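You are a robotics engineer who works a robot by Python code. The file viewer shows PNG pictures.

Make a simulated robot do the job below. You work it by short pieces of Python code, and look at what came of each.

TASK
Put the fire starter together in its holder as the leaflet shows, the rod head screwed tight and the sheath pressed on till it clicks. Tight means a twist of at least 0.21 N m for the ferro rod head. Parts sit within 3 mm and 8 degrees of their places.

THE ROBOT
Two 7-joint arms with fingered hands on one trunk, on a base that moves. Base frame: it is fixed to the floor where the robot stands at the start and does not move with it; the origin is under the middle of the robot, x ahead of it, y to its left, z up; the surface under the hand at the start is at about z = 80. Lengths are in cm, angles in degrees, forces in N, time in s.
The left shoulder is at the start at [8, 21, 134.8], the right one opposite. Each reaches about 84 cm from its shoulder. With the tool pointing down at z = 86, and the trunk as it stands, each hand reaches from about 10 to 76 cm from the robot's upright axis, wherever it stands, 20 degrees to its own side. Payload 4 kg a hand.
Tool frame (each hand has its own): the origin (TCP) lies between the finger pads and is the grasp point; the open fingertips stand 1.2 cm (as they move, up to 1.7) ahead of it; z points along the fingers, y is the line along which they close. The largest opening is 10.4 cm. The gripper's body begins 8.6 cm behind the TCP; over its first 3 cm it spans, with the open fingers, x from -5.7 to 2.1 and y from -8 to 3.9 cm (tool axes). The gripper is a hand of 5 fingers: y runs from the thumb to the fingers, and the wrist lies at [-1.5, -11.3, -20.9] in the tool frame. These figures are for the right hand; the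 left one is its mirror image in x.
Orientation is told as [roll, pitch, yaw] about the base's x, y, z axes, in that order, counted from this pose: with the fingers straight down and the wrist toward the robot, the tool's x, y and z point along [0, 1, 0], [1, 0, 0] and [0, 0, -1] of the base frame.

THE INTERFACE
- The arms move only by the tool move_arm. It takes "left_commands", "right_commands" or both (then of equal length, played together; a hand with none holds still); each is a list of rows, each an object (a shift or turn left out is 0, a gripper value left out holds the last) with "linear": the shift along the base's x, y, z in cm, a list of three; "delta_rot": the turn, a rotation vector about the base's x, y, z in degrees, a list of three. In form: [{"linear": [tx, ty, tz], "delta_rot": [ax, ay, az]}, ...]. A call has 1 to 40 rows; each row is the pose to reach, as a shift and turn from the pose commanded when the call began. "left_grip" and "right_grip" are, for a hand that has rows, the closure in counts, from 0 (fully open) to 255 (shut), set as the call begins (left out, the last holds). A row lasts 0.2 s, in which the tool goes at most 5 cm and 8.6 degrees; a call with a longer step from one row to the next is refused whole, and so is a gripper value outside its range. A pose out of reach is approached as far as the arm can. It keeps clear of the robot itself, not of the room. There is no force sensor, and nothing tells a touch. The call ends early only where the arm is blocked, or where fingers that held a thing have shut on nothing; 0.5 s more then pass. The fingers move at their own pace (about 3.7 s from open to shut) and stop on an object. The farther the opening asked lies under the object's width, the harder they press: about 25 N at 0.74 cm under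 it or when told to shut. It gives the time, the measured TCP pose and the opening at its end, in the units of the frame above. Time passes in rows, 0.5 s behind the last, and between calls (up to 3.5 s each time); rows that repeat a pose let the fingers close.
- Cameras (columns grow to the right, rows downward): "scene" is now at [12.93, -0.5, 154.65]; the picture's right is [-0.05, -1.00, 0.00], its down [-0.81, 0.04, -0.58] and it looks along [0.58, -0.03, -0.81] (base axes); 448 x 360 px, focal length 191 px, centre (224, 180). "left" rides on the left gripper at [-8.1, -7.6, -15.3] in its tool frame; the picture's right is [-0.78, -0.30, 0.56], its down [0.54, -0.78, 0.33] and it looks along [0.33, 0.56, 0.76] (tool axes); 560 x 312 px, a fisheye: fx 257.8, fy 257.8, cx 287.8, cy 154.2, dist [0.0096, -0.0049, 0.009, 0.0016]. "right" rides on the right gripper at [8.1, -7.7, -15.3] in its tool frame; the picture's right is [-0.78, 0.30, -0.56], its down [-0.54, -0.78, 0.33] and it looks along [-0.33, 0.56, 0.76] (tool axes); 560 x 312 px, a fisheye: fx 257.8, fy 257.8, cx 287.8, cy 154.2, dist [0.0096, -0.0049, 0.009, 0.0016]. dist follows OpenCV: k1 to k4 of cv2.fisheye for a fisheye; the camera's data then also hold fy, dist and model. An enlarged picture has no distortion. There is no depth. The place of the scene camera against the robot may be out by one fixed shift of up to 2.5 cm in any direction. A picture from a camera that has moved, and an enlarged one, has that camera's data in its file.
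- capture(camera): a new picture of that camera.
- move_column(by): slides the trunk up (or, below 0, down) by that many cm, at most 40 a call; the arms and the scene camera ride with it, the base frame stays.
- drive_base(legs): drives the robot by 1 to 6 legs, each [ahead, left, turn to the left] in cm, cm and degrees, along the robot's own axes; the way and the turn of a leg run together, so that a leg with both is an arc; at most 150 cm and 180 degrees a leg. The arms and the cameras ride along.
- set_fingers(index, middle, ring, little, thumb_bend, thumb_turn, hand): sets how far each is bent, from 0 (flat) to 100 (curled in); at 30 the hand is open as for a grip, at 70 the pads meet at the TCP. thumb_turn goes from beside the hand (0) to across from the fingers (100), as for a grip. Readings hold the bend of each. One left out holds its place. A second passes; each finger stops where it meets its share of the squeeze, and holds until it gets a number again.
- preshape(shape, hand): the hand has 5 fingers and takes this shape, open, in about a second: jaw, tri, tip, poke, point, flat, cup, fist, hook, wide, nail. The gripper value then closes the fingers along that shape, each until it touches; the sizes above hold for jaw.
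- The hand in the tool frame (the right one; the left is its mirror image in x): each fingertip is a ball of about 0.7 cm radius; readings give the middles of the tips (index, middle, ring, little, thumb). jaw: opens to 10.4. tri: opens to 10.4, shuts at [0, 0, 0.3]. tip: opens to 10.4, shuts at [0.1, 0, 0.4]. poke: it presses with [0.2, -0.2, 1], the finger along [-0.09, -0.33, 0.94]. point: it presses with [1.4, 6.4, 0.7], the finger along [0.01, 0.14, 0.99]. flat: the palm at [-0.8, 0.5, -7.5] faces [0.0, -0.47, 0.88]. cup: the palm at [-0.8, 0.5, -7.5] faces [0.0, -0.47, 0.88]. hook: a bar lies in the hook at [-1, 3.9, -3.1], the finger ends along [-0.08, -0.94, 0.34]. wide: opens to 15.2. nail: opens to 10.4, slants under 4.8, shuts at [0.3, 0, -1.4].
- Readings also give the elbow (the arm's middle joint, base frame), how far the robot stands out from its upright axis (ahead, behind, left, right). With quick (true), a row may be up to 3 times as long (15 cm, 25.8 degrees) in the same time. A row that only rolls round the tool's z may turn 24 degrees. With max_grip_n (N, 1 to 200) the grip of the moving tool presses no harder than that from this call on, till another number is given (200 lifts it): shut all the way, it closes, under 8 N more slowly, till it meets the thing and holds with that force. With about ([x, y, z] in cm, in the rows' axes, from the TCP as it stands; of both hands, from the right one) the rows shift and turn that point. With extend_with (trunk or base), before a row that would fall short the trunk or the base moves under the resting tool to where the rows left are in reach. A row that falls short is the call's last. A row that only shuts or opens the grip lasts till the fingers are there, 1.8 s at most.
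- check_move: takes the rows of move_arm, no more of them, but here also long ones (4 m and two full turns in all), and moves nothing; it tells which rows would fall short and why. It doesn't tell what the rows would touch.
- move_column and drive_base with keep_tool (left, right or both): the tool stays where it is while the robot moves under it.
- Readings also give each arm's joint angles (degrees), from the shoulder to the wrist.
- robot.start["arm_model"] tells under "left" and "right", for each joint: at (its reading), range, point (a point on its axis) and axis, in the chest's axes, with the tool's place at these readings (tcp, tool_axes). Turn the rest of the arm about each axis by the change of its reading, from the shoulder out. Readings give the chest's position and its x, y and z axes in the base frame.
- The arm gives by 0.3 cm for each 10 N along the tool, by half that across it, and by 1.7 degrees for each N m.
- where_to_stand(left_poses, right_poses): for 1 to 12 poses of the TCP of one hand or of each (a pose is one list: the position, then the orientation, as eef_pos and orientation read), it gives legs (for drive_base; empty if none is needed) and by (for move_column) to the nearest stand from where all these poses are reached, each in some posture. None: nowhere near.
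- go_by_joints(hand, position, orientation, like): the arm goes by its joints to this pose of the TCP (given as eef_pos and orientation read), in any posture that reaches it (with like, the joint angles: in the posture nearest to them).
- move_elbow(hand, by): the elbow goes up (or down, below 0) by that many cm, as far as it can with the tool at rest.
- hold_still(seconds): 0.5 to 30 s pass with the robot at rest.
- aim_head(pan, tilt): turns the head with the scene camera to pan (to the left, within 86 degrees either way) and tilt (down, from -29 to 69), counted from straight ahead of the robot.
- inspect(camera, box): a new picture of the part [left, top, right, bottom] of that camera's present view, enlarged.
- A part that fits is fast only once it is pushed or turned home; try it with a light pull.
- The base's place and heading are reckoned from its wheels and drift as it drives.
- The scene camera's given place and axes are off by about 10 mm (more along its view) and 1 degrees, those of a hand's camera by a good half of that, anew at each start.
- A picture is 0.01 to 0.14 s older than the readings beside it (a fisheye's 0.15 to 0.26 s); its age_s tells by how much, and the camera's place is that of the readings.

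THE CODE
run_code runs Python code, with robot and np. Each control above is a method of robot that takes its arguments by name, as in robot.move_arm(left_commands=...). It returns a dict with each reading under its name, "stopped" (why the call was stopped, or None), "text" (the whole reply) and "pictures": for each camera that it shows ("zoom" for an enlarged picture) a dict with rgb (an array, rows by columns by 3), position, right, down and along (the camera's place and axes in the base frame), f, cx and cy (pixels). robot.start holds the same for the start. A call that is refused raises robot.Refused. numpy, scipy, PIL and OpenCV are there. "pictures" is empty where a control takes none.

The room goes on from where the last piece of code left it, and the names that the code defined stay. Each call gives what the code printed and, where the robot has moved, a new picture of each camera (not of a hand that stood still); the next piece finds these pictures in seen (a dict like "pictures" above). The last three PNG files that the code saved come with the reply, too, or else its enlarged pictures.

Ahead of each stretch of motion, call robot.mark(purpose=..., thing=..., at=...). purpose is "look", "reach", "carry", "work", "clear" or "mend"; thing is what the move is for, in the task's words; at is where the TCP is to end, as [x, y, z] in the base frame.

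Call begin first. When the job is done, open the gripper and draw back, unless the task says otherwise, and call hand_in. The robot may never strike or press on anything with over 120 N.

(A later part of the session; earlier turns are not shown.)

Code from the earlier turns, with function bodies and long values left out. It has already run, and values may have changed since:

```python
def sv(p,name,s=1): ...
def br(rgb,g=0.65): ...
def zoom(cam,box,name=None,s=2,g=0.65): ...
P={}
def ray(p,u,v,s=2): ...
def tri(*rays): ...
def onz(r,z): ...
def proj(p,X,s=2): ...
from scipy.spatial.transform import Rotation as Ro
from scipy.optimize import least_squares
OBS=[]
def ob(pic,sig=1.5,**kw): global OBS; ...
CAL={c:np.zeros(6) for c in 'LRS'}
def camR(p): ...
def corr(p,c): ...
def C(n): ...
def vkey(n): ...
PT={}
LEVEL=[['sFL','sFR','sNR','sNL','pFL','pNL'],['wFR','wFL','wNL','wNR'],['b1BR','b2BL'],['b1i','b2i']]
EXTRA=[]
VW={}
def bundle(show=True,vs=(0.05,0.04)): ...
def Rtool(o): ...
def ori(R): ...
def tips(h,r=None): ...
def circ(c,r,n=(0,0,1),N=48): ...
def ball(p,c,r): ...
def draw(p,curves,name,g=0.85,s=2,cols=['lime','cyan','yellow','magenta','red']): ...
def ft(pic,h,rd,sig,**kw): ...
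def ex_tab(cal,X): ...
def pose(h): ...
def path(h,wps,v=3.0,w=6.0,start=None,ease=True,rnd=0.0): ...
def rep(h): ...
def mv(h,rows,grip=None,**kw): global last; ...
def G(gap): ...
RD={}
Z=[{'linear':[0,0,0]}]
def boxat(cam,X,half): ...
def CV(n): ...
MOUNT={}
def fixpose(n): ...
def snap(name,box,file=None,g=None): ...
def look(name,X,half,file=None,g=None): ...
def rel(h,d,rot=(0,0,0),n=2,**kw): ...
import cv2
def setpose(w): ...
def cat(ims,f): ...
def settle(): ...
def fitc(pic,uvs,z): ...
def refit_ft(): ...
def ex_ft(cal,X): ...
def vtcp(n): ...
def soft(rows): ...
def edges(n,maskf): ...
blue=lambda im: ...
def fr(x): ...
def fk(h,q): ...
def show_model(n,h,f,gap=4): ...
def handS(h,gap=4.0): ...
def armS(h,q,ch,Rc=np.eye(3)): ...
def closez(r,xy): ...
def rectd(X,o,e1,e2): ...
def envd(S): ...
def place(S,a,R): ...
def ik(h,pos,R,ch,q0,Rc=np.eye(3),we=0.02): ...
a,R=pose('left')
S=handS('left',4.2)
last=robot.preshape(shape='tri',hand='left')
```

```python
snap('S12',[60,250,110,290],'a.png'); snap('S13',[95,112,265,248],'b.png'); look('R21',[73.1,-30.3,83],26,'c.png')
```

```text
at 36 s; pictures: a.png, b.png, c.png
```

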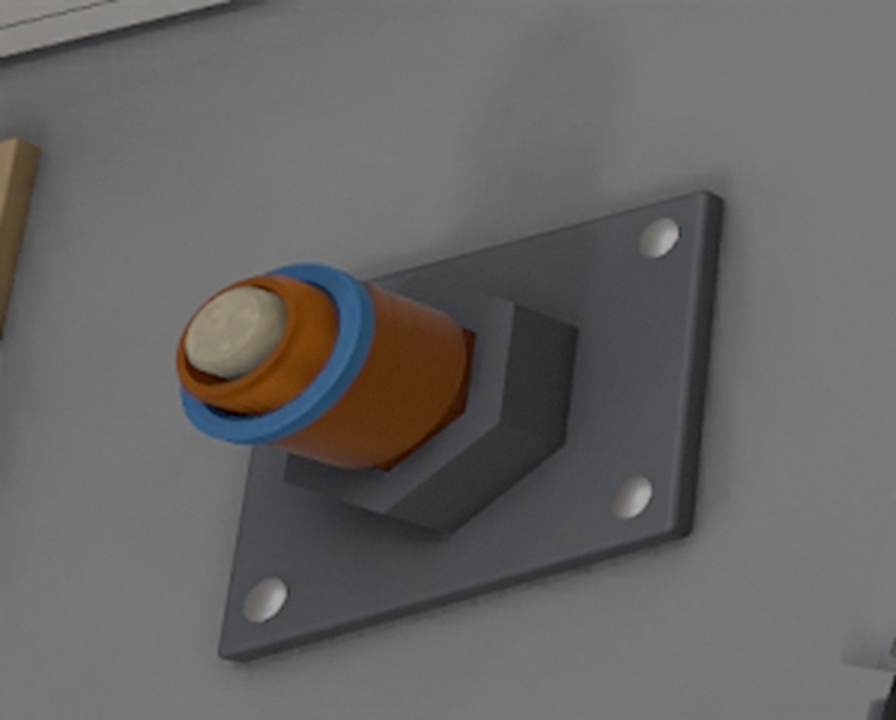

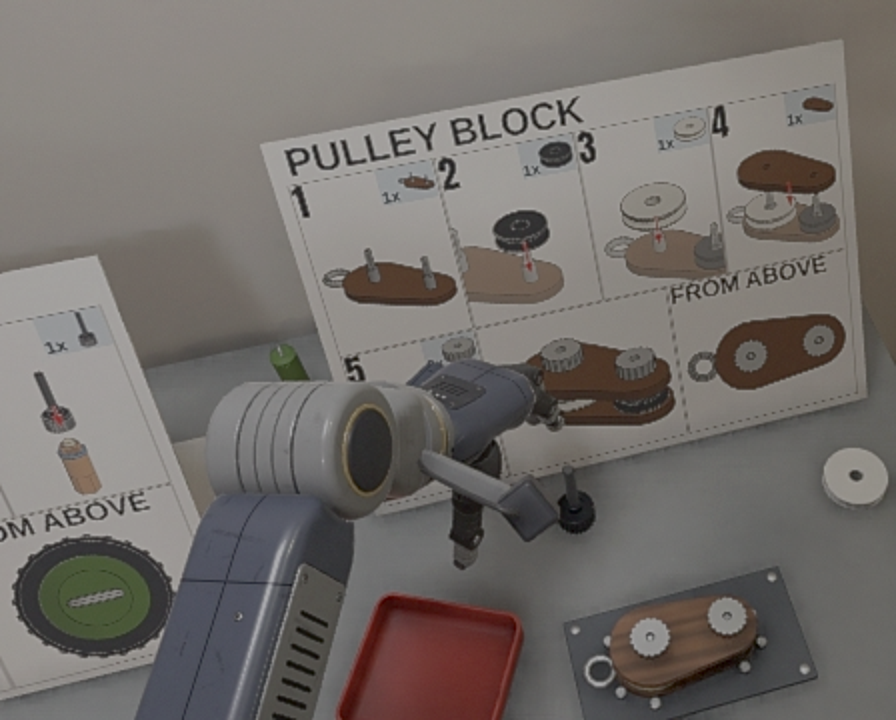

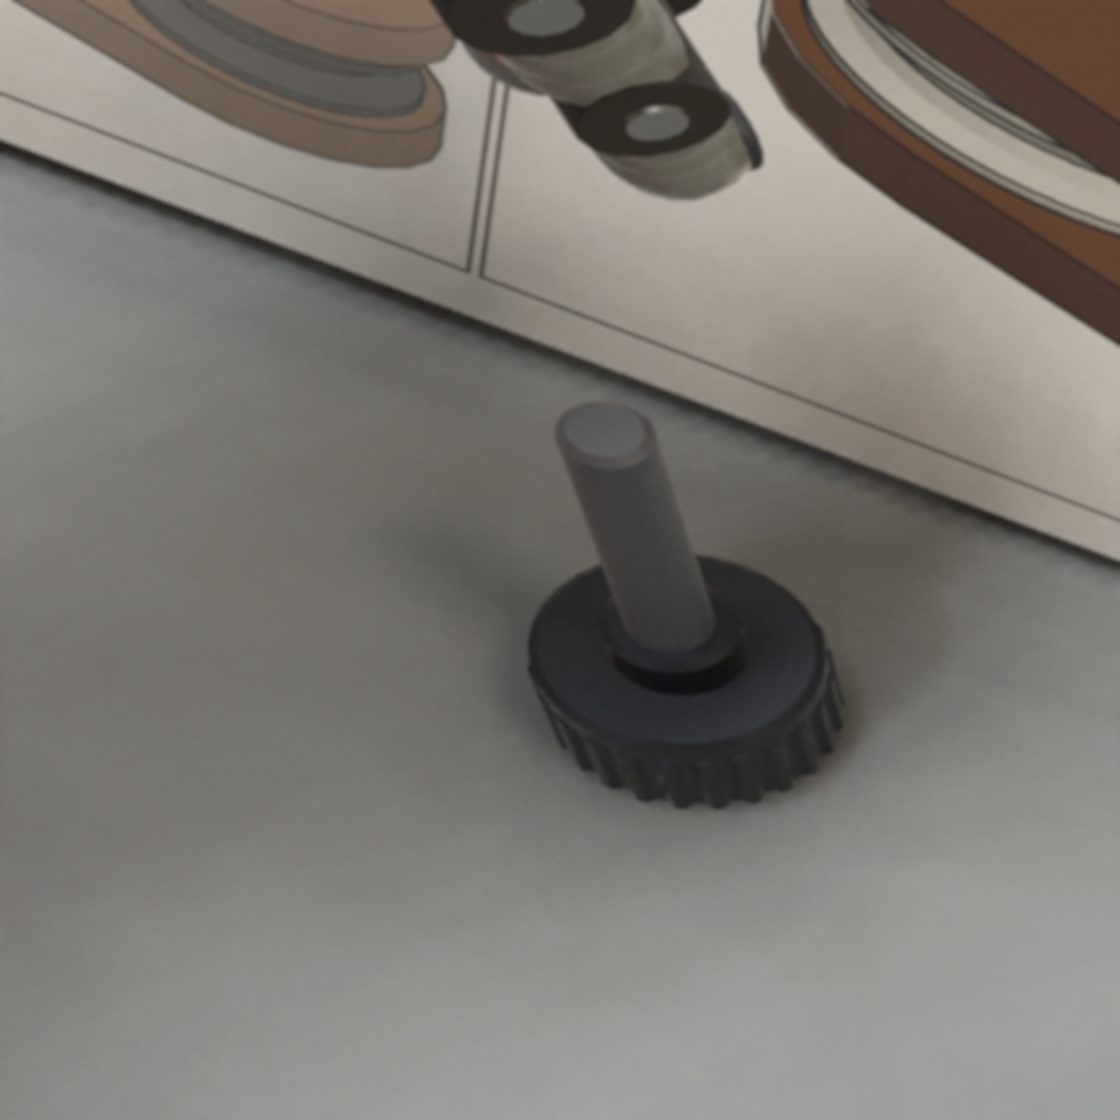

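```python
ob('L25',2,pFL=(118,721),pNL=(543,914),pFR=(364,151),pNR=(829,181),n1=(416,542),n2=(532,263))
ob('L24',2,rtip=(306,349),hdtop=(597,558),j2=(100,818))
ob('R20',1.5,pFL=(407,520),pNL=(212,784),pFR=(1006,668),pNR=(905,897),n1=(508,664),n2=(766,719))
ob('R21',2,rtip=(604,432),hdtop=(676,647),j2=(468,271))
ob('S11',1.5,pFL=(326,462),pNL=(373,670),pFR=(744,350),pNR=(814,545),n1=(485,477),n2=(649,433),rtip=(310,122))
ob('S12',2,sFR=(659,237),sNR=(632,497),sNL=(265,599),hA=(498,423),hB=(381,513),top=(238,339))
ob('S13',1.5,b1TR=(96,255),b2TL=(260,145),b2TR=(842,40),shtop=(283,356))
ob('S2',1.5,rtip=(610,44)); ob('R3',2,j2=(245,270))
LEVEL[0]+=['pFR','pNR']
DR=np.zeros(3)
def drift(p,d):
    R=Ro.from_euler('z',d[2],degrees=True).as_matrix(); c=np.array([20,-37,0.]); q=dict(p)
    q['position']=R@(p['position']-c)+c+[d[0],d[1],0]
    for k in('right','down','along'): q[k]=R@p[k]
    return q
def PP(n,d=None): return drift(P[n],DR if d is None else d) if RD[n]['t']<33 else P[n]
def C(n): return corr(PP(n),CAL[n[0]])
def CV(n): return corr(PP(n),CAL[n[0]]+VW.get(vkey(n),0))
def vkey(n): return (n[0],RD[n]['t'])
def bundle(show=True,vs=(0.12,0.08)):
    global DR
    names=sorted({o[1] for o in OBS if len({vkey(x[0]) for x in OBS if x[1]==o[1]})>1})
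    ob_=[o for o in OBS if o[1] in names]
    views=sorted({vkey(o[0]) for o in ob_})
    for n in names:
        if n not in PT:
            os_=[o for o in ob_ if o[1]==n]; PT[n]=tri(*[ray(C(o[0]),o[2],o[3]) for o in os_])[0]
            if not 70<PT[n][2]<130: PT[n]=onz(ray(C(os_[0][0]),os_[0][2],os_[0][3]),82)
    x0=np.concatenate([CAL[c] for c in 'LRS']+[PT[n] for n in names]+[VW.get(v,np.zeros(6)) for v in views]+[DR])
    pics=sorted({o[0] for o in ob_})
    grp={pc:(np.array([names.index(o[1]) for o in ob_ if o[0]==pc]),np.array([o[2:4] for o in ob_ if o[0]==pc],float),np.array([o[4] for o in ob_ if o[0]==pc],float)) for pc in pics}
    cache={}
    def f(x,rep=False):
        cal=dict(zip('LRS',x[:18].reshape(3,6))); X=x[18:18+3*len(names)].reshape(-1,3); V=x[18+3*len(names):-3].reshape(-1,6)
        r=[x[-3:]/1.0]
        for pc in pics:
            i,uv,sg=grp[pc]; c=cal[pc[0]]+V[views.index(vkey(pc))]; key=(pc,c.tobytes(),x[-3:].tobytes())
            if key not in cache: cache[key]=corr(PP(pc,x[-3:]),c)
            e=proj(cache[key],X[i])-uv
            r.append((e/sg[:,None]).ravel())
            if rep:
                for a,b,s_ in zip(i,e,sg):
                    if np.abs(b).max()>2.5*s_: print('  big',pc,names[a],b.round(1))
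        for c in 'LR': r.append(cal[c]/np.array([.4,.4,.4,.35,.35,.5]))
        r.append(cal['S']/np.array([.7,.7,.7,1.5,1.5,1.8]))
        r.append((V/np.array([vs[0]]*3+[vs[1]]*3)).ravel())
        for g in LEVEL:
            z=np.array([X[names.index(n),2] for n in g if n in names]); r.append((z-z.mean())/0.04)
        for e in EXTRA: r.append(e(cal,dict(zip(names,X))))
        return np.concatenate(r)
    s=least_squares(f,x0,loss='soft_l1',f_scale=2,max_nfev=25)
    x=s.x; cov=np.linalg.inv(s.jac.T@s.jac); sd=np.sqrt(np.diag(cov)); DR=x[-3:]; print('drift',DR)
    for i,c in enumerate('LRS'):
        CAL[c]=x[6*i:6*i+6]; print(c,CAL[c].round(2),'+-',sd[6*i:6*i+6].round(2))
    for i,n in enumerate(names):
        PT[n]=x[18+3*i:21+3*i]
        if show is True or (show and n in show): print(n,PT[n].round(2),sd[18+3*i:21+3*i].round(2))
    for k,v in zip(views,x[18+3*len(names):-3].reshape(-1,6)): VW[k]=v
    f(x,True); print('cost',s.cost,len(s.fun)-len(x))
setpose(0.5); VW.clear(); bundle(show=['top','b1BR','b1TR','b2BL','b2TL','b2TR','b2back','shtop','hdtop','rtip','pFL','sNL'])
a,Rt=vtcp('L24'); print(a,ori(Rt))
hd=PT['hdtop']
draw(CV('L24'),[circ(hd-[0,0,.1],1.45),circ([hd[0],hd[1],80.15],1.52),circ(PT['rtip']-[0,0,.1],.42),circ(hd,.67),circ(hd+[0,0,.6],.67)],'a.png',g=0.6)
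```

```text
drift [ 0.136 -0.422  0.082]
L [-0.39  0.54  0.06  0.16  0.57  0.12] +- [0.13 0.15 0.13 0.06 0.06 0.12]
R [ 0.14 -0.52 -0.2  -0.38  0.07  0.44] +- [0.17 0.12 0.12 0.09 0.09 0.12]
S [ 0.65  0.07  0.16 -0.81 -0.82  2.72] +- [0.17 0.16 0.15 0.19 0.22 0.16]
b1BR [64.26 -6.37 80.38] [0.16 0.13 0.19]
b1TR [ 79.05  -3.23 106.49] [0.24 0.15 0.16]
b2BL [ 74.06 -14.73  80.39] [0.17 0.12 0.19]
b2TL [ 88.55 -11.4  106.57] [0.27 0.14 0.17]
b2TR [ 97.63 -52.26 106.71] [0.33 0.2  0.21]
b2back [ 93.36 -10.53  79.64] [0.96 0.15 0.86]
hdtop [ 73.17 -30.64  81.89] [0.13 0.09 0.16]
pFL [ 63.59 -30.66  80.73] [0.11 0.09 0.15]
rtip [ 73.21 -30.64  87.67] [0.12 0.08 0.15]
sNL [47.68 12.46 80.76] [0.17 0.18 0.15]
shtop [86.1  -6.92 86.3 ] [0.32 0.14 0.29]
top [50.71  9.86 87.74] [0.17 0.17 0.13]
cost 55.859244848331244 309
[ 70.811 -26.635  90.381] [ -0.159   0.115 -24.827]
at 36 s; pictures: a.png
```

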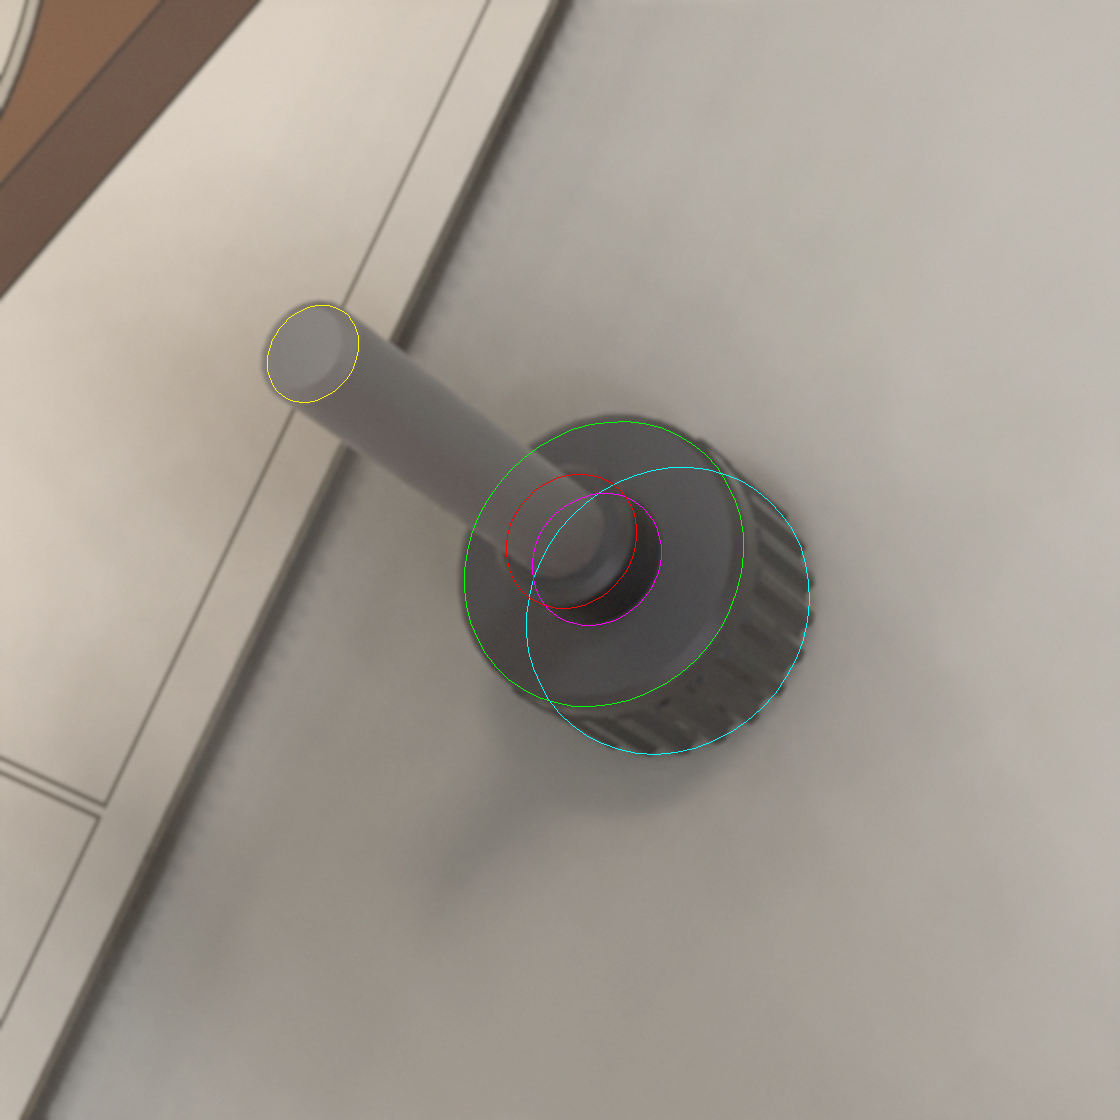

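```python
robot.mark(purpose='reach',thing='ferro rod head',at=[73.12,-30.61,81.4])
print(envd(place(handS('left',5),np.array([73.12,-30.61,81.4]),Rtool([0,0,-25]))).min(1))
mv('left',soft(path('left',[([73.12,-30.61,87.5],[0,0,-25]),([73.12,-30.61,81.45],None)],v=1.8,rnd=0.8)),grip=G(4.8))
p=look('L26',[73.2,-30.6,82],70); draw(p,[ball(p,t_,0.7) for t_ in tips('left')]+[circ(hd-[0,0,.1],1.5),circ(PT['rtip']-[0,0,.1],.45)],'a.png',g=0.6)
look('R22',[73.1,-30.3,83],30,'b.png')
```

```text
[17.805  0.591 19.174  0.25 ]
t 38.2 stop None left [73.04, -30.6, 81.41] [-0.1, 0.2, -24.8] gap 4.73
  tips [[-0.93, 3.12, 0.4], [0.94, 3.11, 0.46], [2.49, -0.7, -5.49], [3.57, -0.78, -6.24], [-0.06, -3.09, 0.27]] bend [52.0, 52.0, 95.0, 96.0, 52.0, 100.0]
  joints [-5.6, 16.1, -10.7, 64.7, 11.2, -44.2, -13.5] elbow [34.43, -16.4, 105.32] chest [20.2, -37.18, 134.69]
at 38 s; pictures: scene, left, a.png, b.png
```

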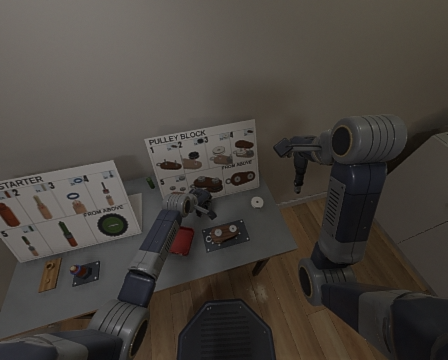

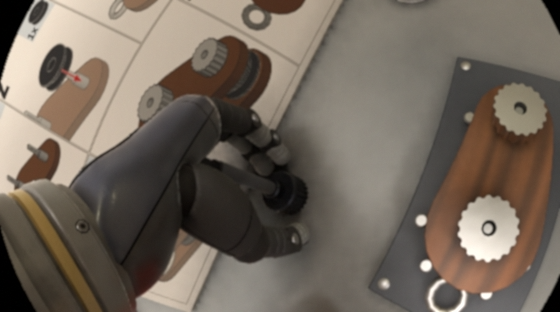

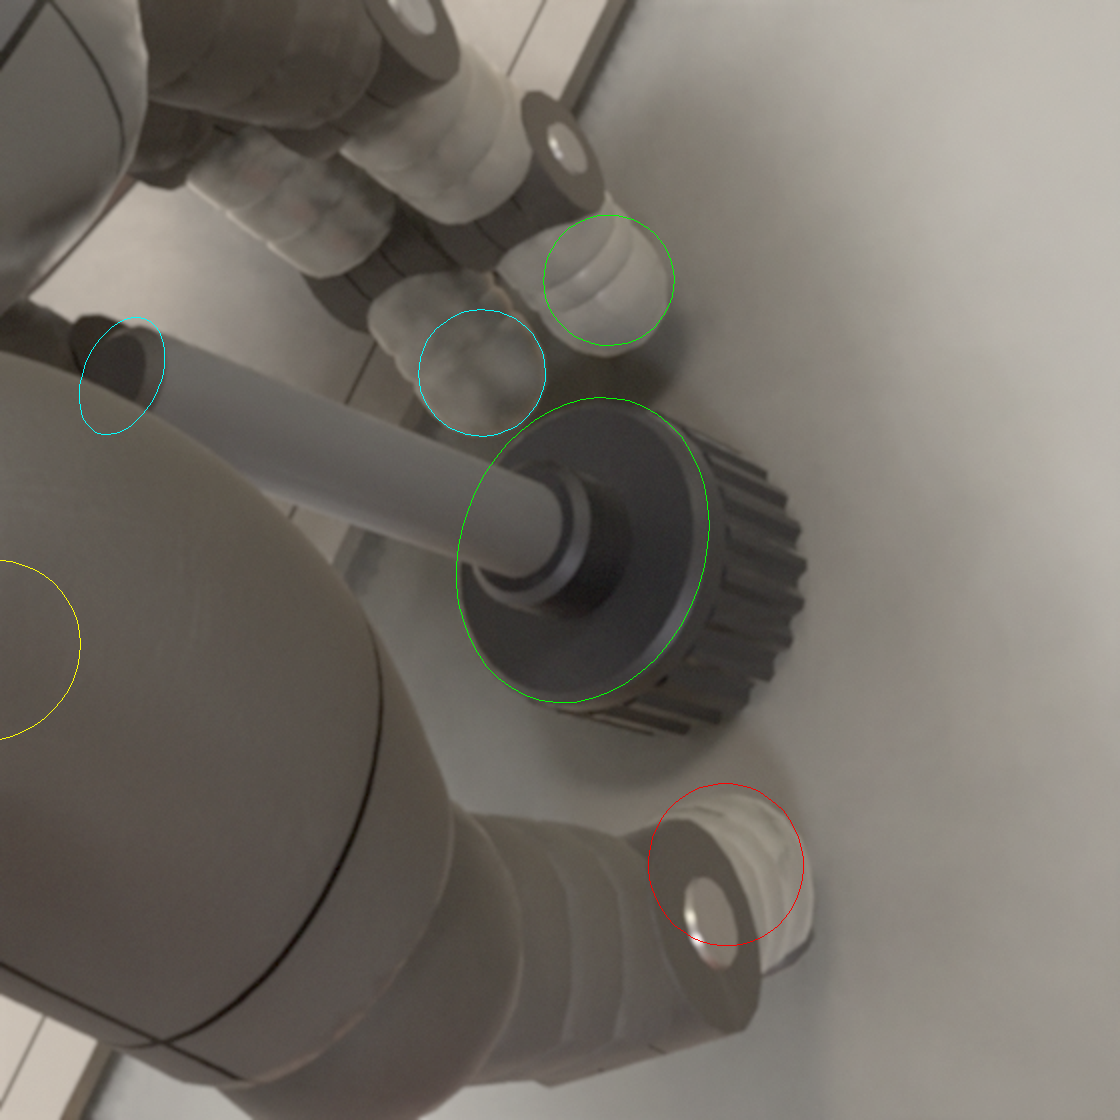

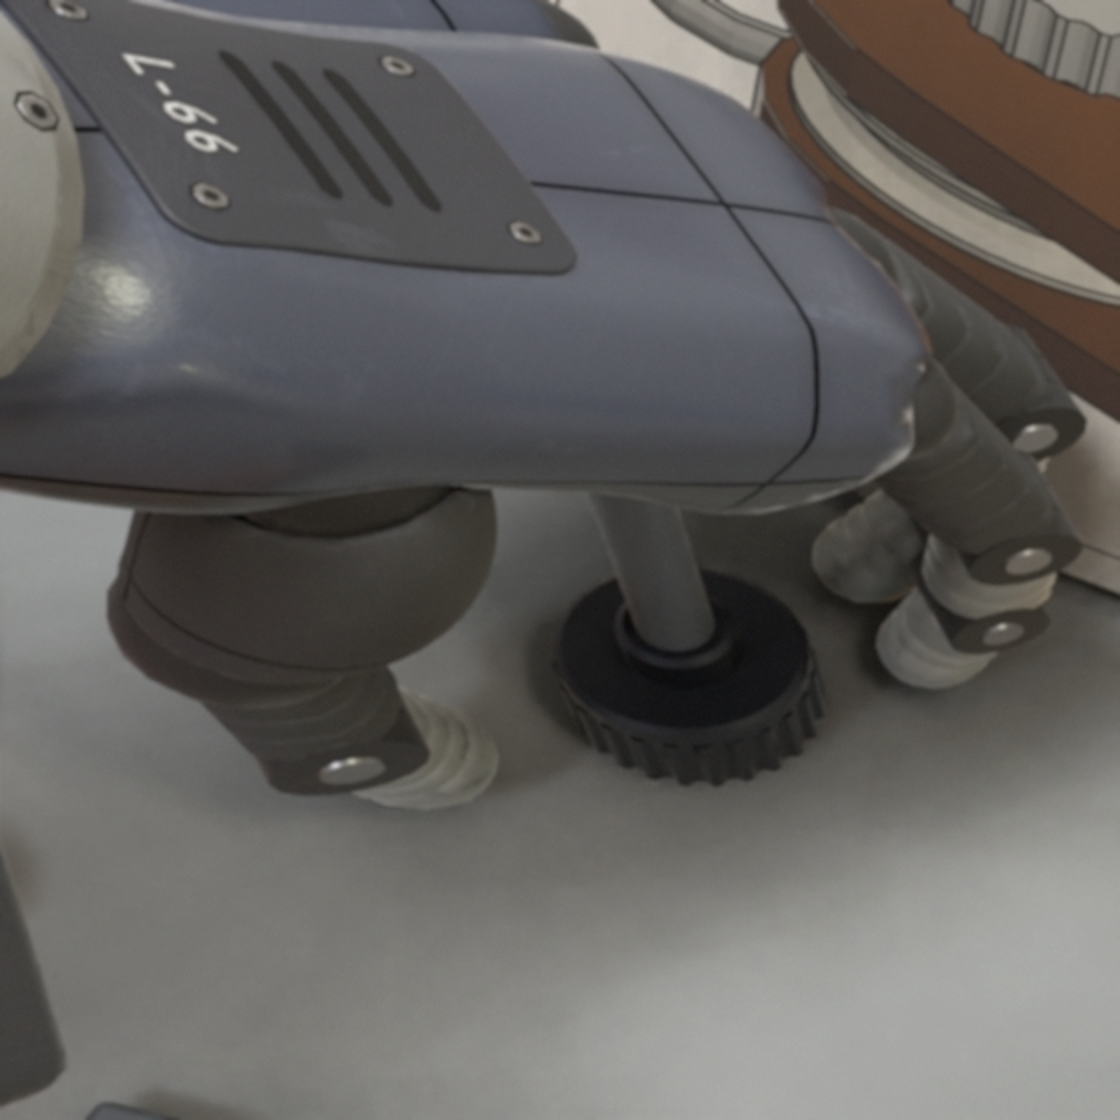

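```python
mv('left',Z,grip=255,max_grip_n=15)
p=look('L27',[73.2,-30.6,82],70); draw(p,[circ(hd-[0,0,.1],1.5),circ(PT['rtip']-[0,0,.1],.45),circ(hd+[0,0,.6],.67)],'a.png',g=0.6)
snap('S14',[110,130,190,194+10],'b.png')
```

```text
t 39.9 stop None left [73.04, -30.6, 81.4] [-0.1, 0.2, -24.8] gap 2.39
  tips [[-0.73, 1.77, 0.33], [0.94, 1.84, 0.33], [2.48, -0.7, -6.0], [3.65, -0.79, -6.57], [-0.02, -2.01, 0.29]] bend [62.0, 62.0, 98.0, 99.0, 60.0, 100.0]
  joints [-5.7, 16.1, -10.7, 64.7, 11.2, -44.2, -13.5] elbow [34.43, -16.4, 105.32] chest [20.21, -37.18, 134.69]
at 40 s; pictures: scene, left, a.png, b.png
```

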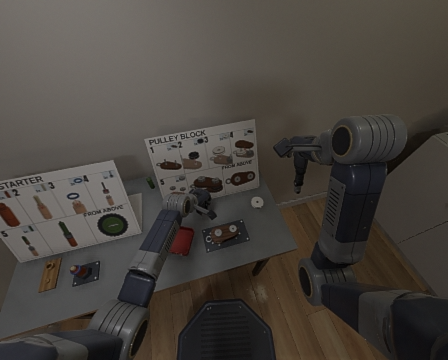

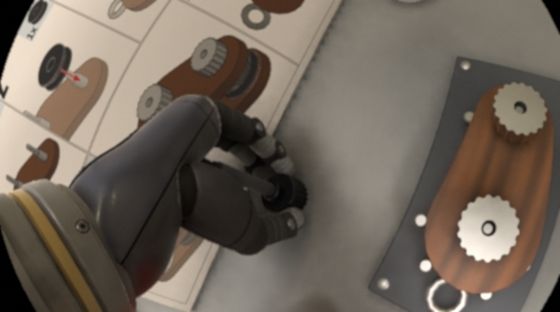

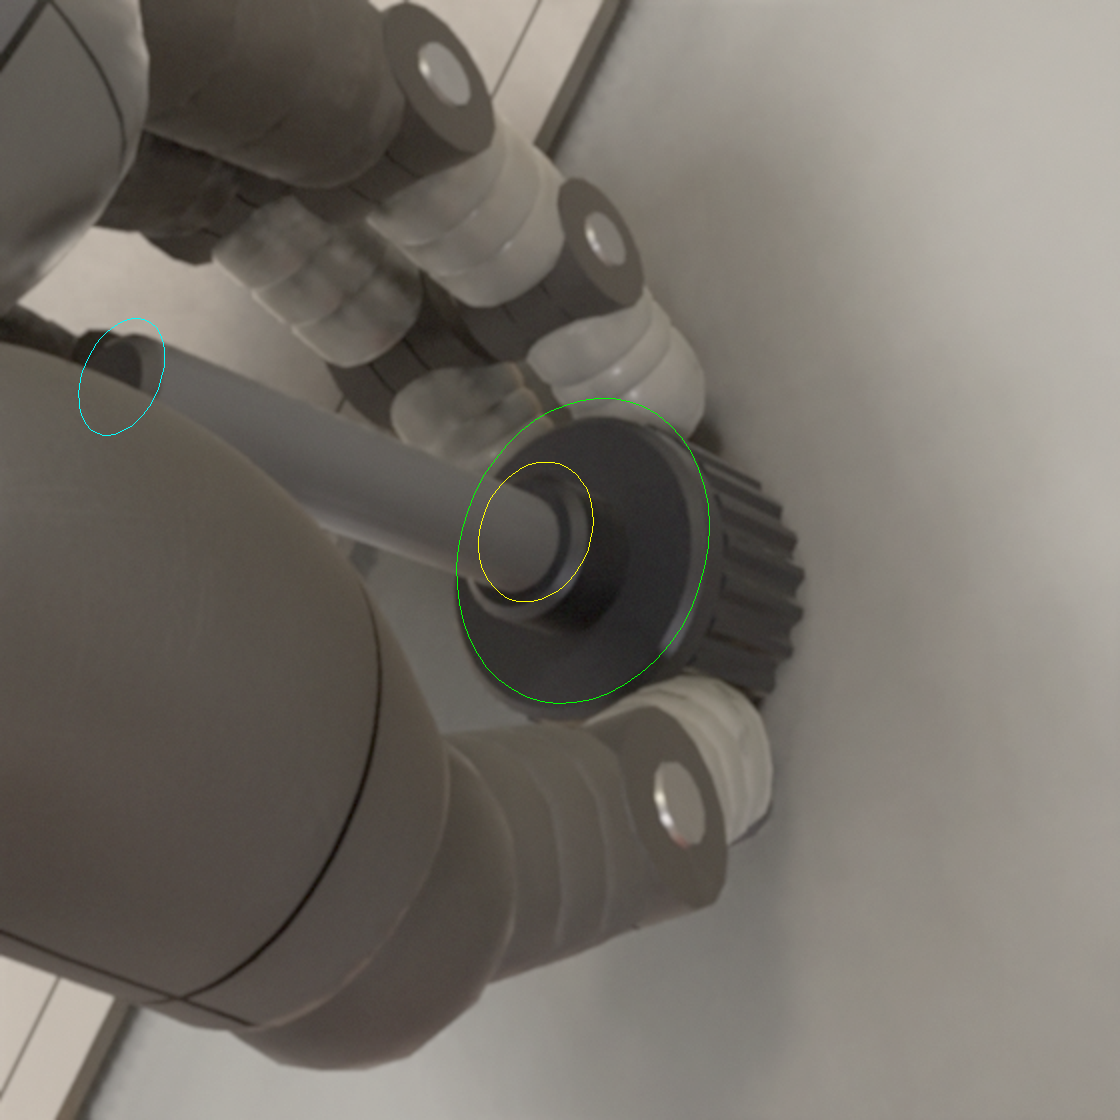

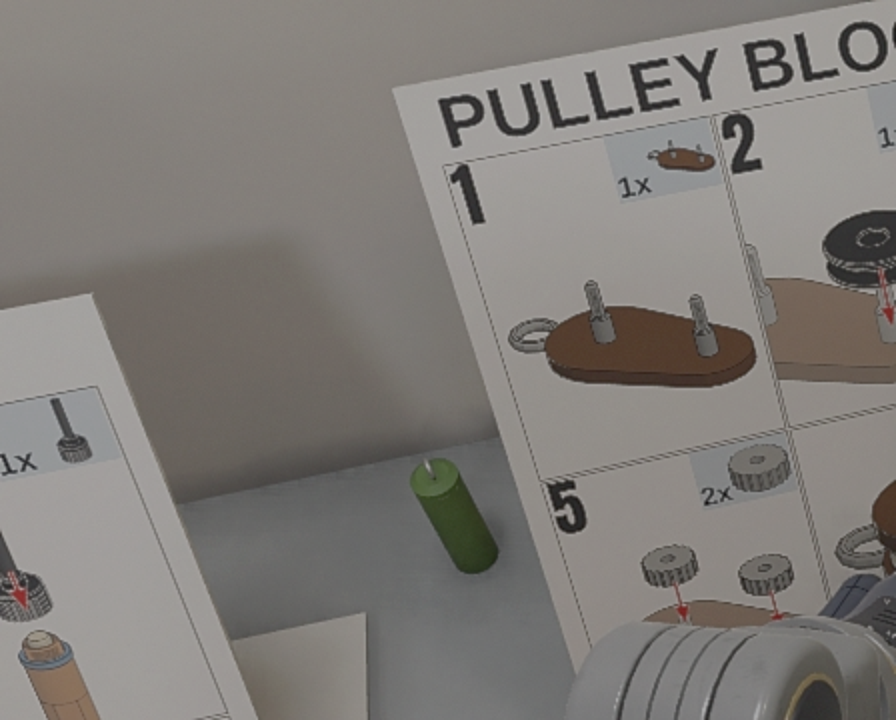

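```python
ob('S14',1.5,b1TR=(91,293),b2TL=(391,89),shtop=(434,477))
def clr(h,rows,gap=3,start=None):
    a,R=start or pose(h); S=handS(h,gap)
    return np.array([envd(place(S,a+r['linear'],Ro.from_rotvec(np.radians(r.get('delta_rot',[0,0,0]))).as_matrix()@R)).min(1) for r in rows])
rows=soft(path('left',[([72.6,-30.4,86.5],None),([53,5,92.5],[0,0,110]),([50.79,9.94,92.2],[0,0,130]),([50.79,9.94,90.1],None)],v=3,w=8,rnd=0.8))
print(len(rows),clr('left',rows).min(0))
r=robot.check_move(left_commands=rows); print(r['text'])
if r['text'].startswith('every row'):
    robot.mark(purpose='carry',thing='ferro rod head',at=[50.8,9.9,88.6])
    mv('left',rows)
    t=PT['top']
    look('L28',t+[0,0,-1],85,'a.png',g=0.6); look('S15',t+[0,0,0],22,'b.png',g=0.55)
```

```text
26 [ 5.389  1.327 19.318  1.226]
every row is in reach
left fingertips at the last pose, as now bent (base frame): [[50.3, 11.9, 89.7], [49.0, 10.9, 89.7], [49.4, 7.9, 96.1], [48.6, 7.1, 96.7], [52.2, 8.6, 89.8]]
t 45.3 stop None left [50.83, 10.13, 90.07] [0.2, -0.3, 129.9] gap 2.26
  tips [[-1.0, 1.59, 0.44], [0.94, 1.84, 0.33], [2.55, -0.57, -6.5], [3.66, -0.53, -7.02], [0.05, -1.98, 0.33]] bend [62.0, 62.0, 100.0, 100.0, 60.0, 100.0]
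  joints [17.3, 11.4, 14.4, 86.7, -40.6, -101.0, 91.5] elbow [32.2, -15.43, 105.03] chest [20.18, -37.16, 134.78]
at 45 s; pictures: scene, left, a.png, b.png
```

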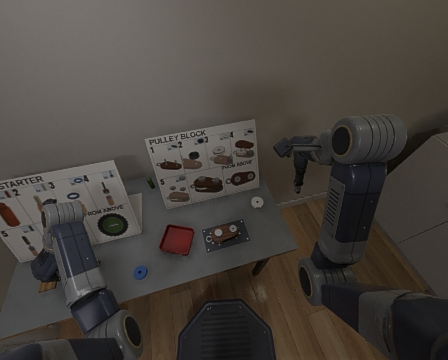

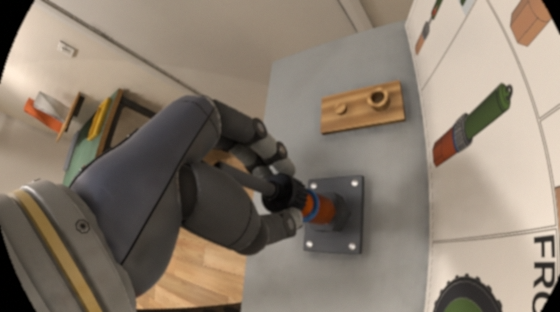

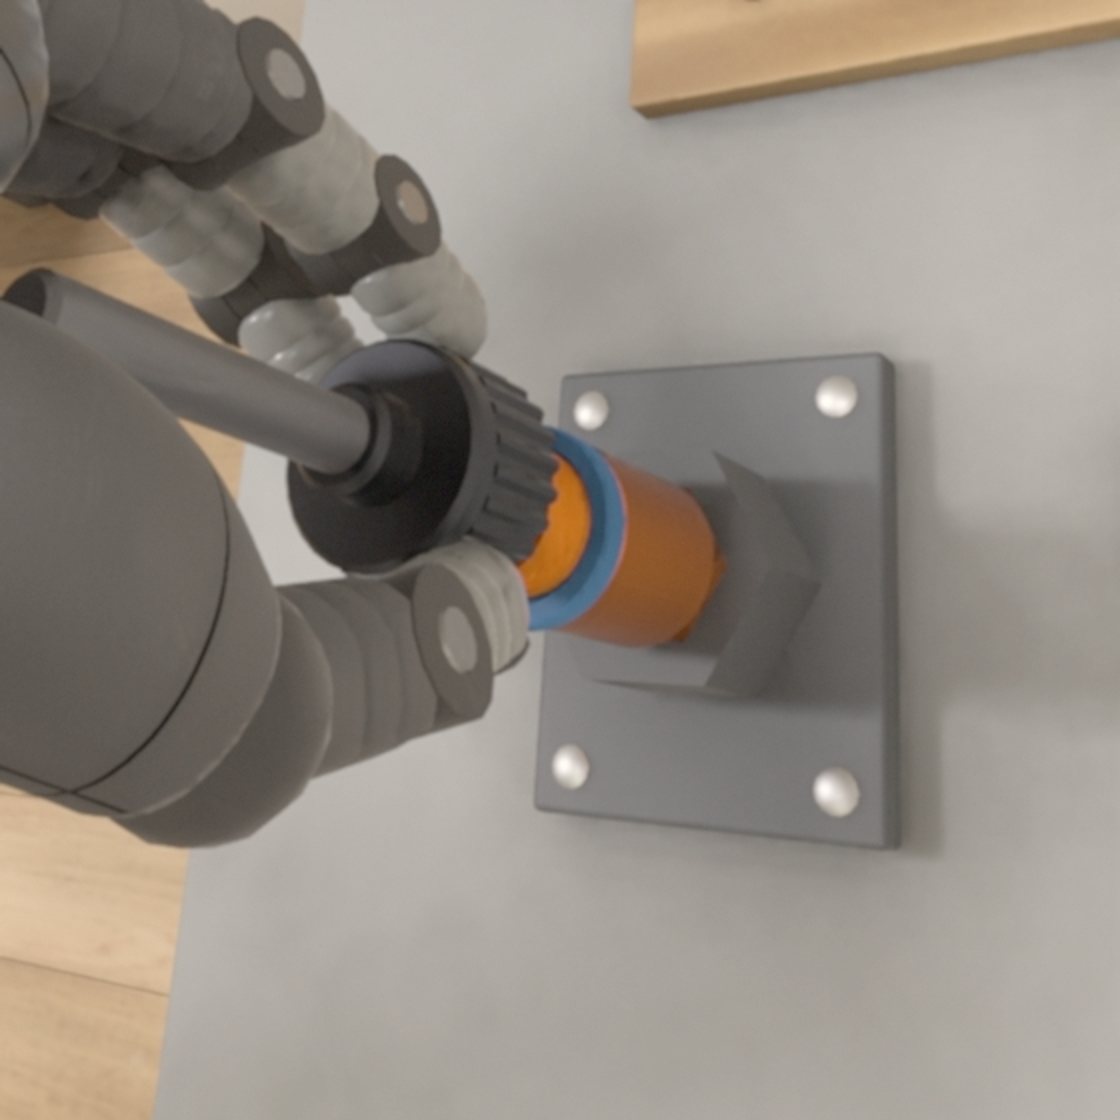

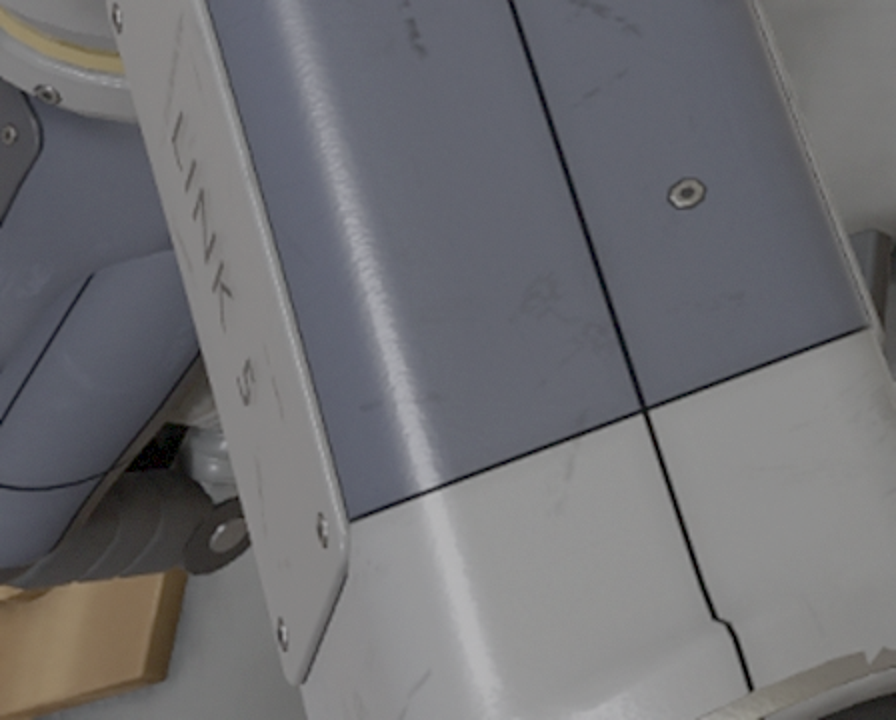

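```python
ob('L28',2,sNL=(591,410),sFL=(837,395),sNR=(570,766),sFR=(836,791),wNR=(630,103))
setpose(0.5); bundle(show=['top','shtop','b1TR','b2TL','hdtop','rtip'])
a,Rt=vtcp('L28'); print(a,ori(Rt))
def toolcam(n):
    p=dict(P[n]); p['position']=MOUNT[n[0]][0]; p['right'],p['down'],p['along']=MOUNT[n[0]][1].T
    return corr(p,CAL[n[0]])
def headc(c,n=(0,0,-1)):
    c=np.array(c,float);n=np.array(n,float);n/=np.linalg.norm(n)  # c: centre of knurl's top face
    return [circ(c-0.12*n,1.49,n),circ(c+5.68*n,.44,n),circ(c,.67,n),circ(c-1.72*n,1.56,n),circ(c+.7*n,.44,n)]
snap('L29',[205,135,325,240])
ims=[]
for n in('L27','L29'):
    p=toolcam(n); ims.append(draw(p,headc([0.11,-0.01,-0.49]),None,g=0.5))
ims[0].save('a.png');ims[1].save('b.png')
t=PT['top']; print('neck in tool',Rt.T@(t-a))
draw(CV('L28'),[circ(t-[0,0,1.05],1.03),circ(t-[0,0,1.35],1.46)],'c.png',g=0.6)
```

```text
drift [ 0.13  -0.483  0.069]
L [-0.43  0.53  0.04  0.17  0.55  0.08] +- [0.12 0.14 0.12 0.05 0.05 0.09]
R [ 0.15 -0.54 -0.22 -0.37  0.07  0.44] +- [0.16 0.12 0.11 0.08 0.09 0.11]
S [ 0.64  0.05  0.15 -0.77 -0.83  2.76] +- [0.16 0.15 0.13 0.18 0.21 0.14]
b1TR [ 78.99  -3.3  106.53] [0.17 0.12 0.14]
b2TL [ 88.46 -11.45 106.61] [0.2  0.11 0.15]
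hdtop [ 73.12 -30.67  81.95] [0.1  0.07 0.13]
rtip [ 73.16 -30.67  87.73] [0.1  0.07 0.13]
shtop [86.07 -6.98 86.32] [0.22 0.11 0.23]
top [50.69  9.78 87.79] [0.09 0.09 0.11]
cost 57.872784543637636 325
[50.764 10.034 90.02 ] [  0.087  -0.382 129.927]
neck in tool [ 0.217 -0.165  2.228]
at 45 s; pictures: a.png, b.png, c.png
```

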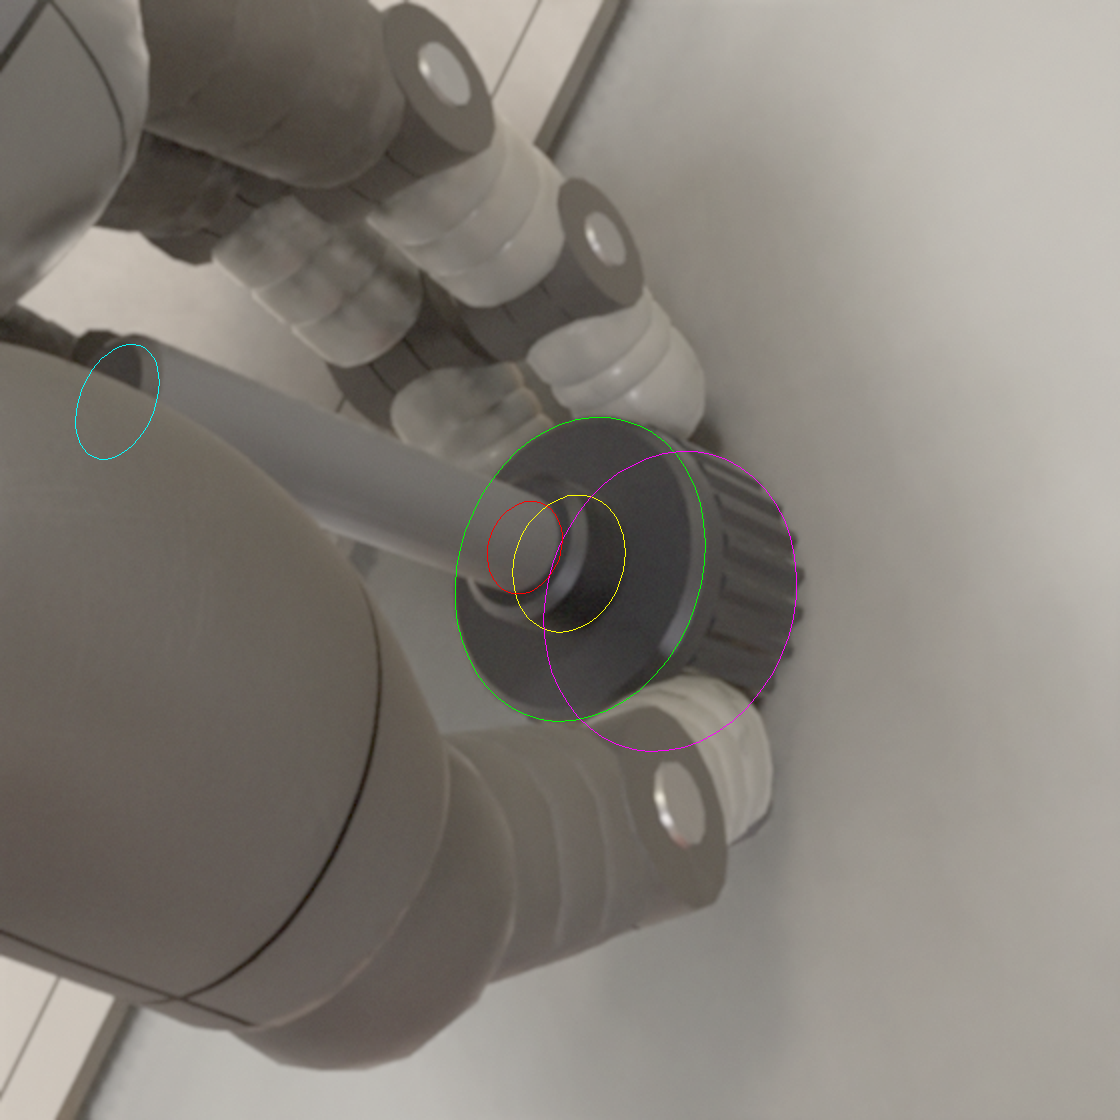

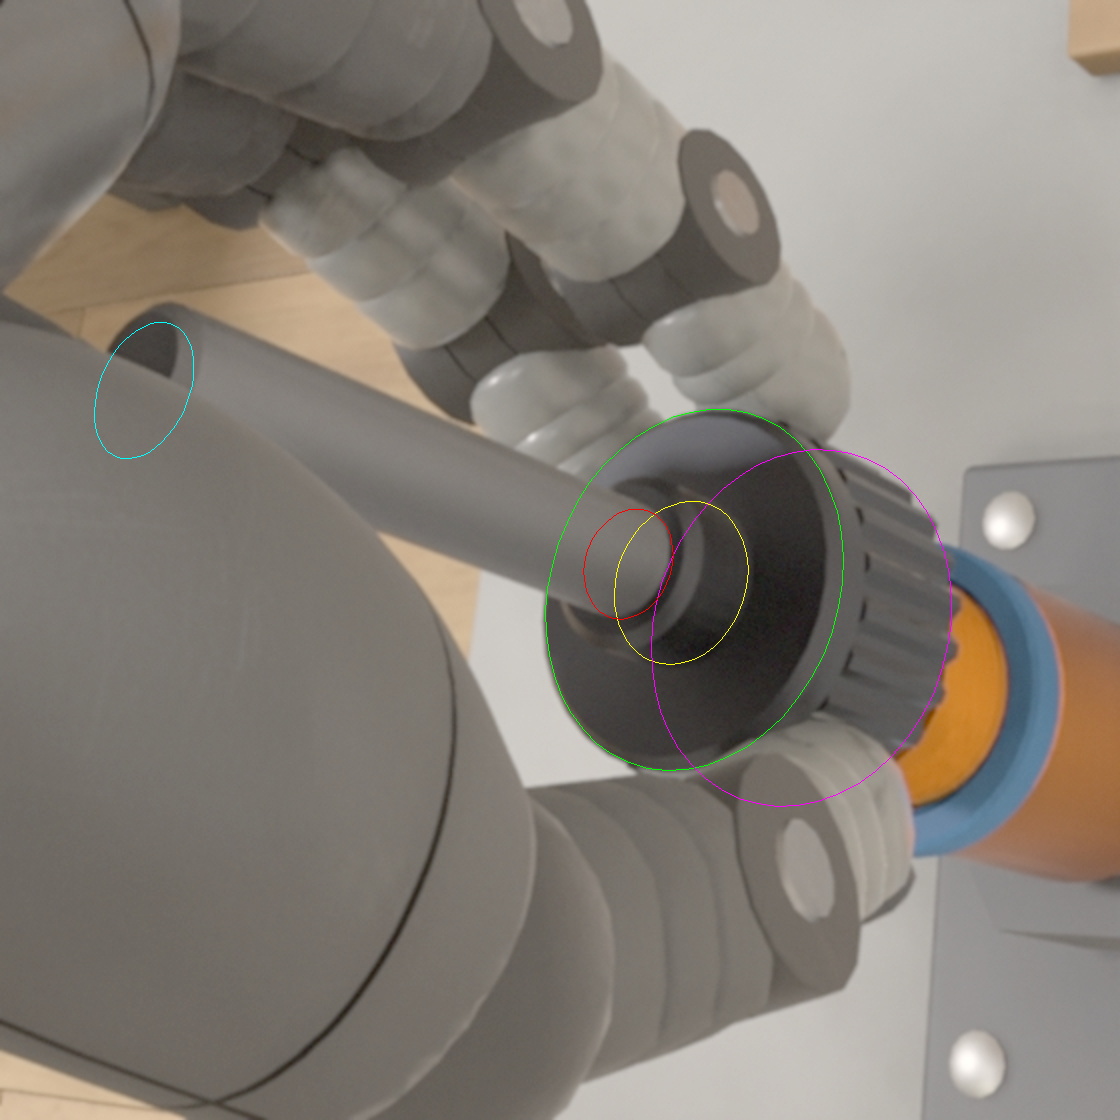

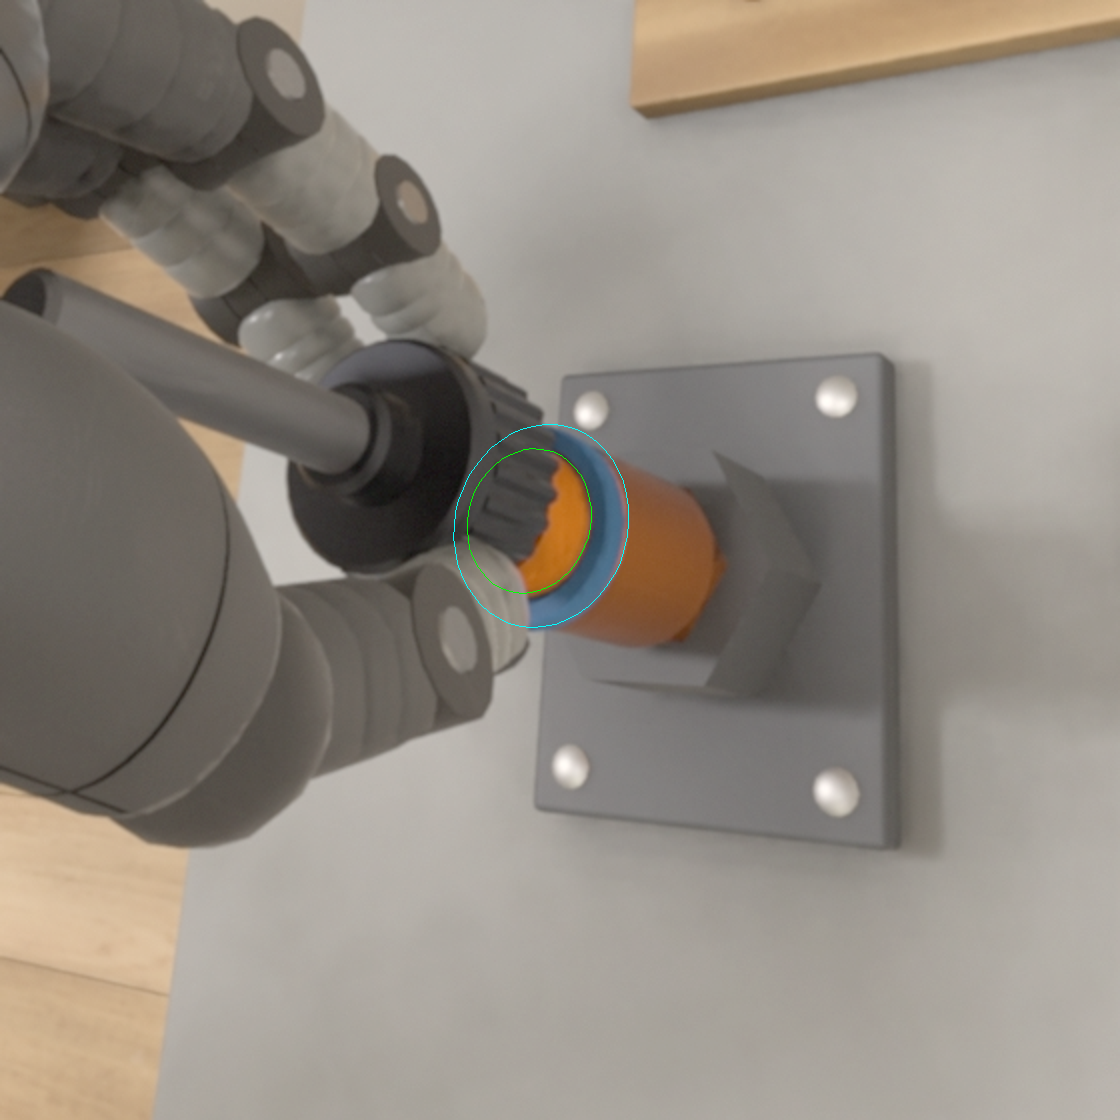

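```python
mv('left',[{'linear':[-0.035,-0.16,z],'delta_rot':[-0.1,0.3,0]} for z in (-0.3,-0.6,-0.85,-1.05,-1.22,-1.3,-1.3)])
def reg(n,names=('sFL','sFR','sNL','sNR'),verbose=True):
    """register a hand view on the holder's screw heads (translation, slight rotation)"""
    p=C(n); g=cv2.resize(P[n]['rgb'].astype(np.float32).min(2),None,fx=2,fy=2,interpolation=cv2.INTER_CUBIC); uv=[];X=[]
    for k in names:
        c=proj(p,PT[k]); pr=proj(p,circ(PT[k],.36)); r=np.abs(pr-c).max(); area=cv2.contourArea(pr.astype(np.float32)); w=int(r*2.2)
        u0,v0=int(c[0])-w,int(c[1])-w
        if u0<0 or v0<0 or u0+2*w>g.shape[1] or v0+2*w>g.shape[0]: continue
        s=g[v0:v0+2*w,u0:u0+2*w]; bg=np.percentile(s,25); best=None
        for f in(1.25,1.15,1.4):
            m=cv2.morphologyEx((s>bg*f+3).astype(np.uint8),cv2.MORPH_OPEN,np.ones((9,9))); N,L,st,ce=cv2.connectedComponentsWithStats(m)
            for i in range(1,N):
                if 0.75<st[i,4]/area<1.4 and np.linalg.norm(ce[i]-w)<r*1.1 and max(st[i,2:4])<2.4*r: best=ce[i]+[u0,v0]
            if best is not None: break
        if best is not None: uv.append(best);X.append(PT[k])
    if len(uv)<2: print('reg failed',len(uv)); return vtcp(n)
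    uv=np.array(uv);X=np.array(X)
    s=least_squares(lambda v:np.r_[(proj(corr(P[n],CAL[n[0]]+v),X)-uv).ravel()/1.0,v[:3]/.12,v[3:]/.1],np.zeros(6),loss='soft_l1'); VW[vkey(n)]=s.x
    a,Rt=vtcp(n)
    if verbose: print(n,len(uv),'screws, res',np.abs(s.fun[:-6]).max().round(1),'TCP',a.round(2),ori(Rt).round(1),'neck in tool',(Rt.T@(PT['top']-a)).round(2))
    return a,Rt
snap('L30',[265,150,395,280],'b.png',g=0.6); reg('L30')
snap('L31',[205,135,325,240]); draw(toolcam('L31'),headc([0.11,-0.01,-0.49]),'a.png',g=0.5)
```

```text
t 47.0 stop None left [50.9, 9.92, 88.98] [0.3, -0.4, 129.8] gap 2.3
  tips [[-0.97, 1.59, 0.29], [0.94, 1.84, 0.33], [2.55, -0.57, -6.5], [3.66, -0.53, -7.02], [0.05, -1.98, 0.33]] bend [63.0, 62.0, 100.0, 100.0, 60.0, 100.0]
  joints [17.1, 10.9, 14.4, 84.9, -40.2, -99.3, 93.1] elbow [31.73, -15.63, 104.97] chest [20.16, -37.2, 134.79]
L30 4 screws, res 0.8 TCP [50.82  9.94 88.86] [  0.3  -0.4 129.8] neck in tool [ 0.2  -0.05  1.07]
at 47 s; pictures: scene, left, b.png, a.png
```

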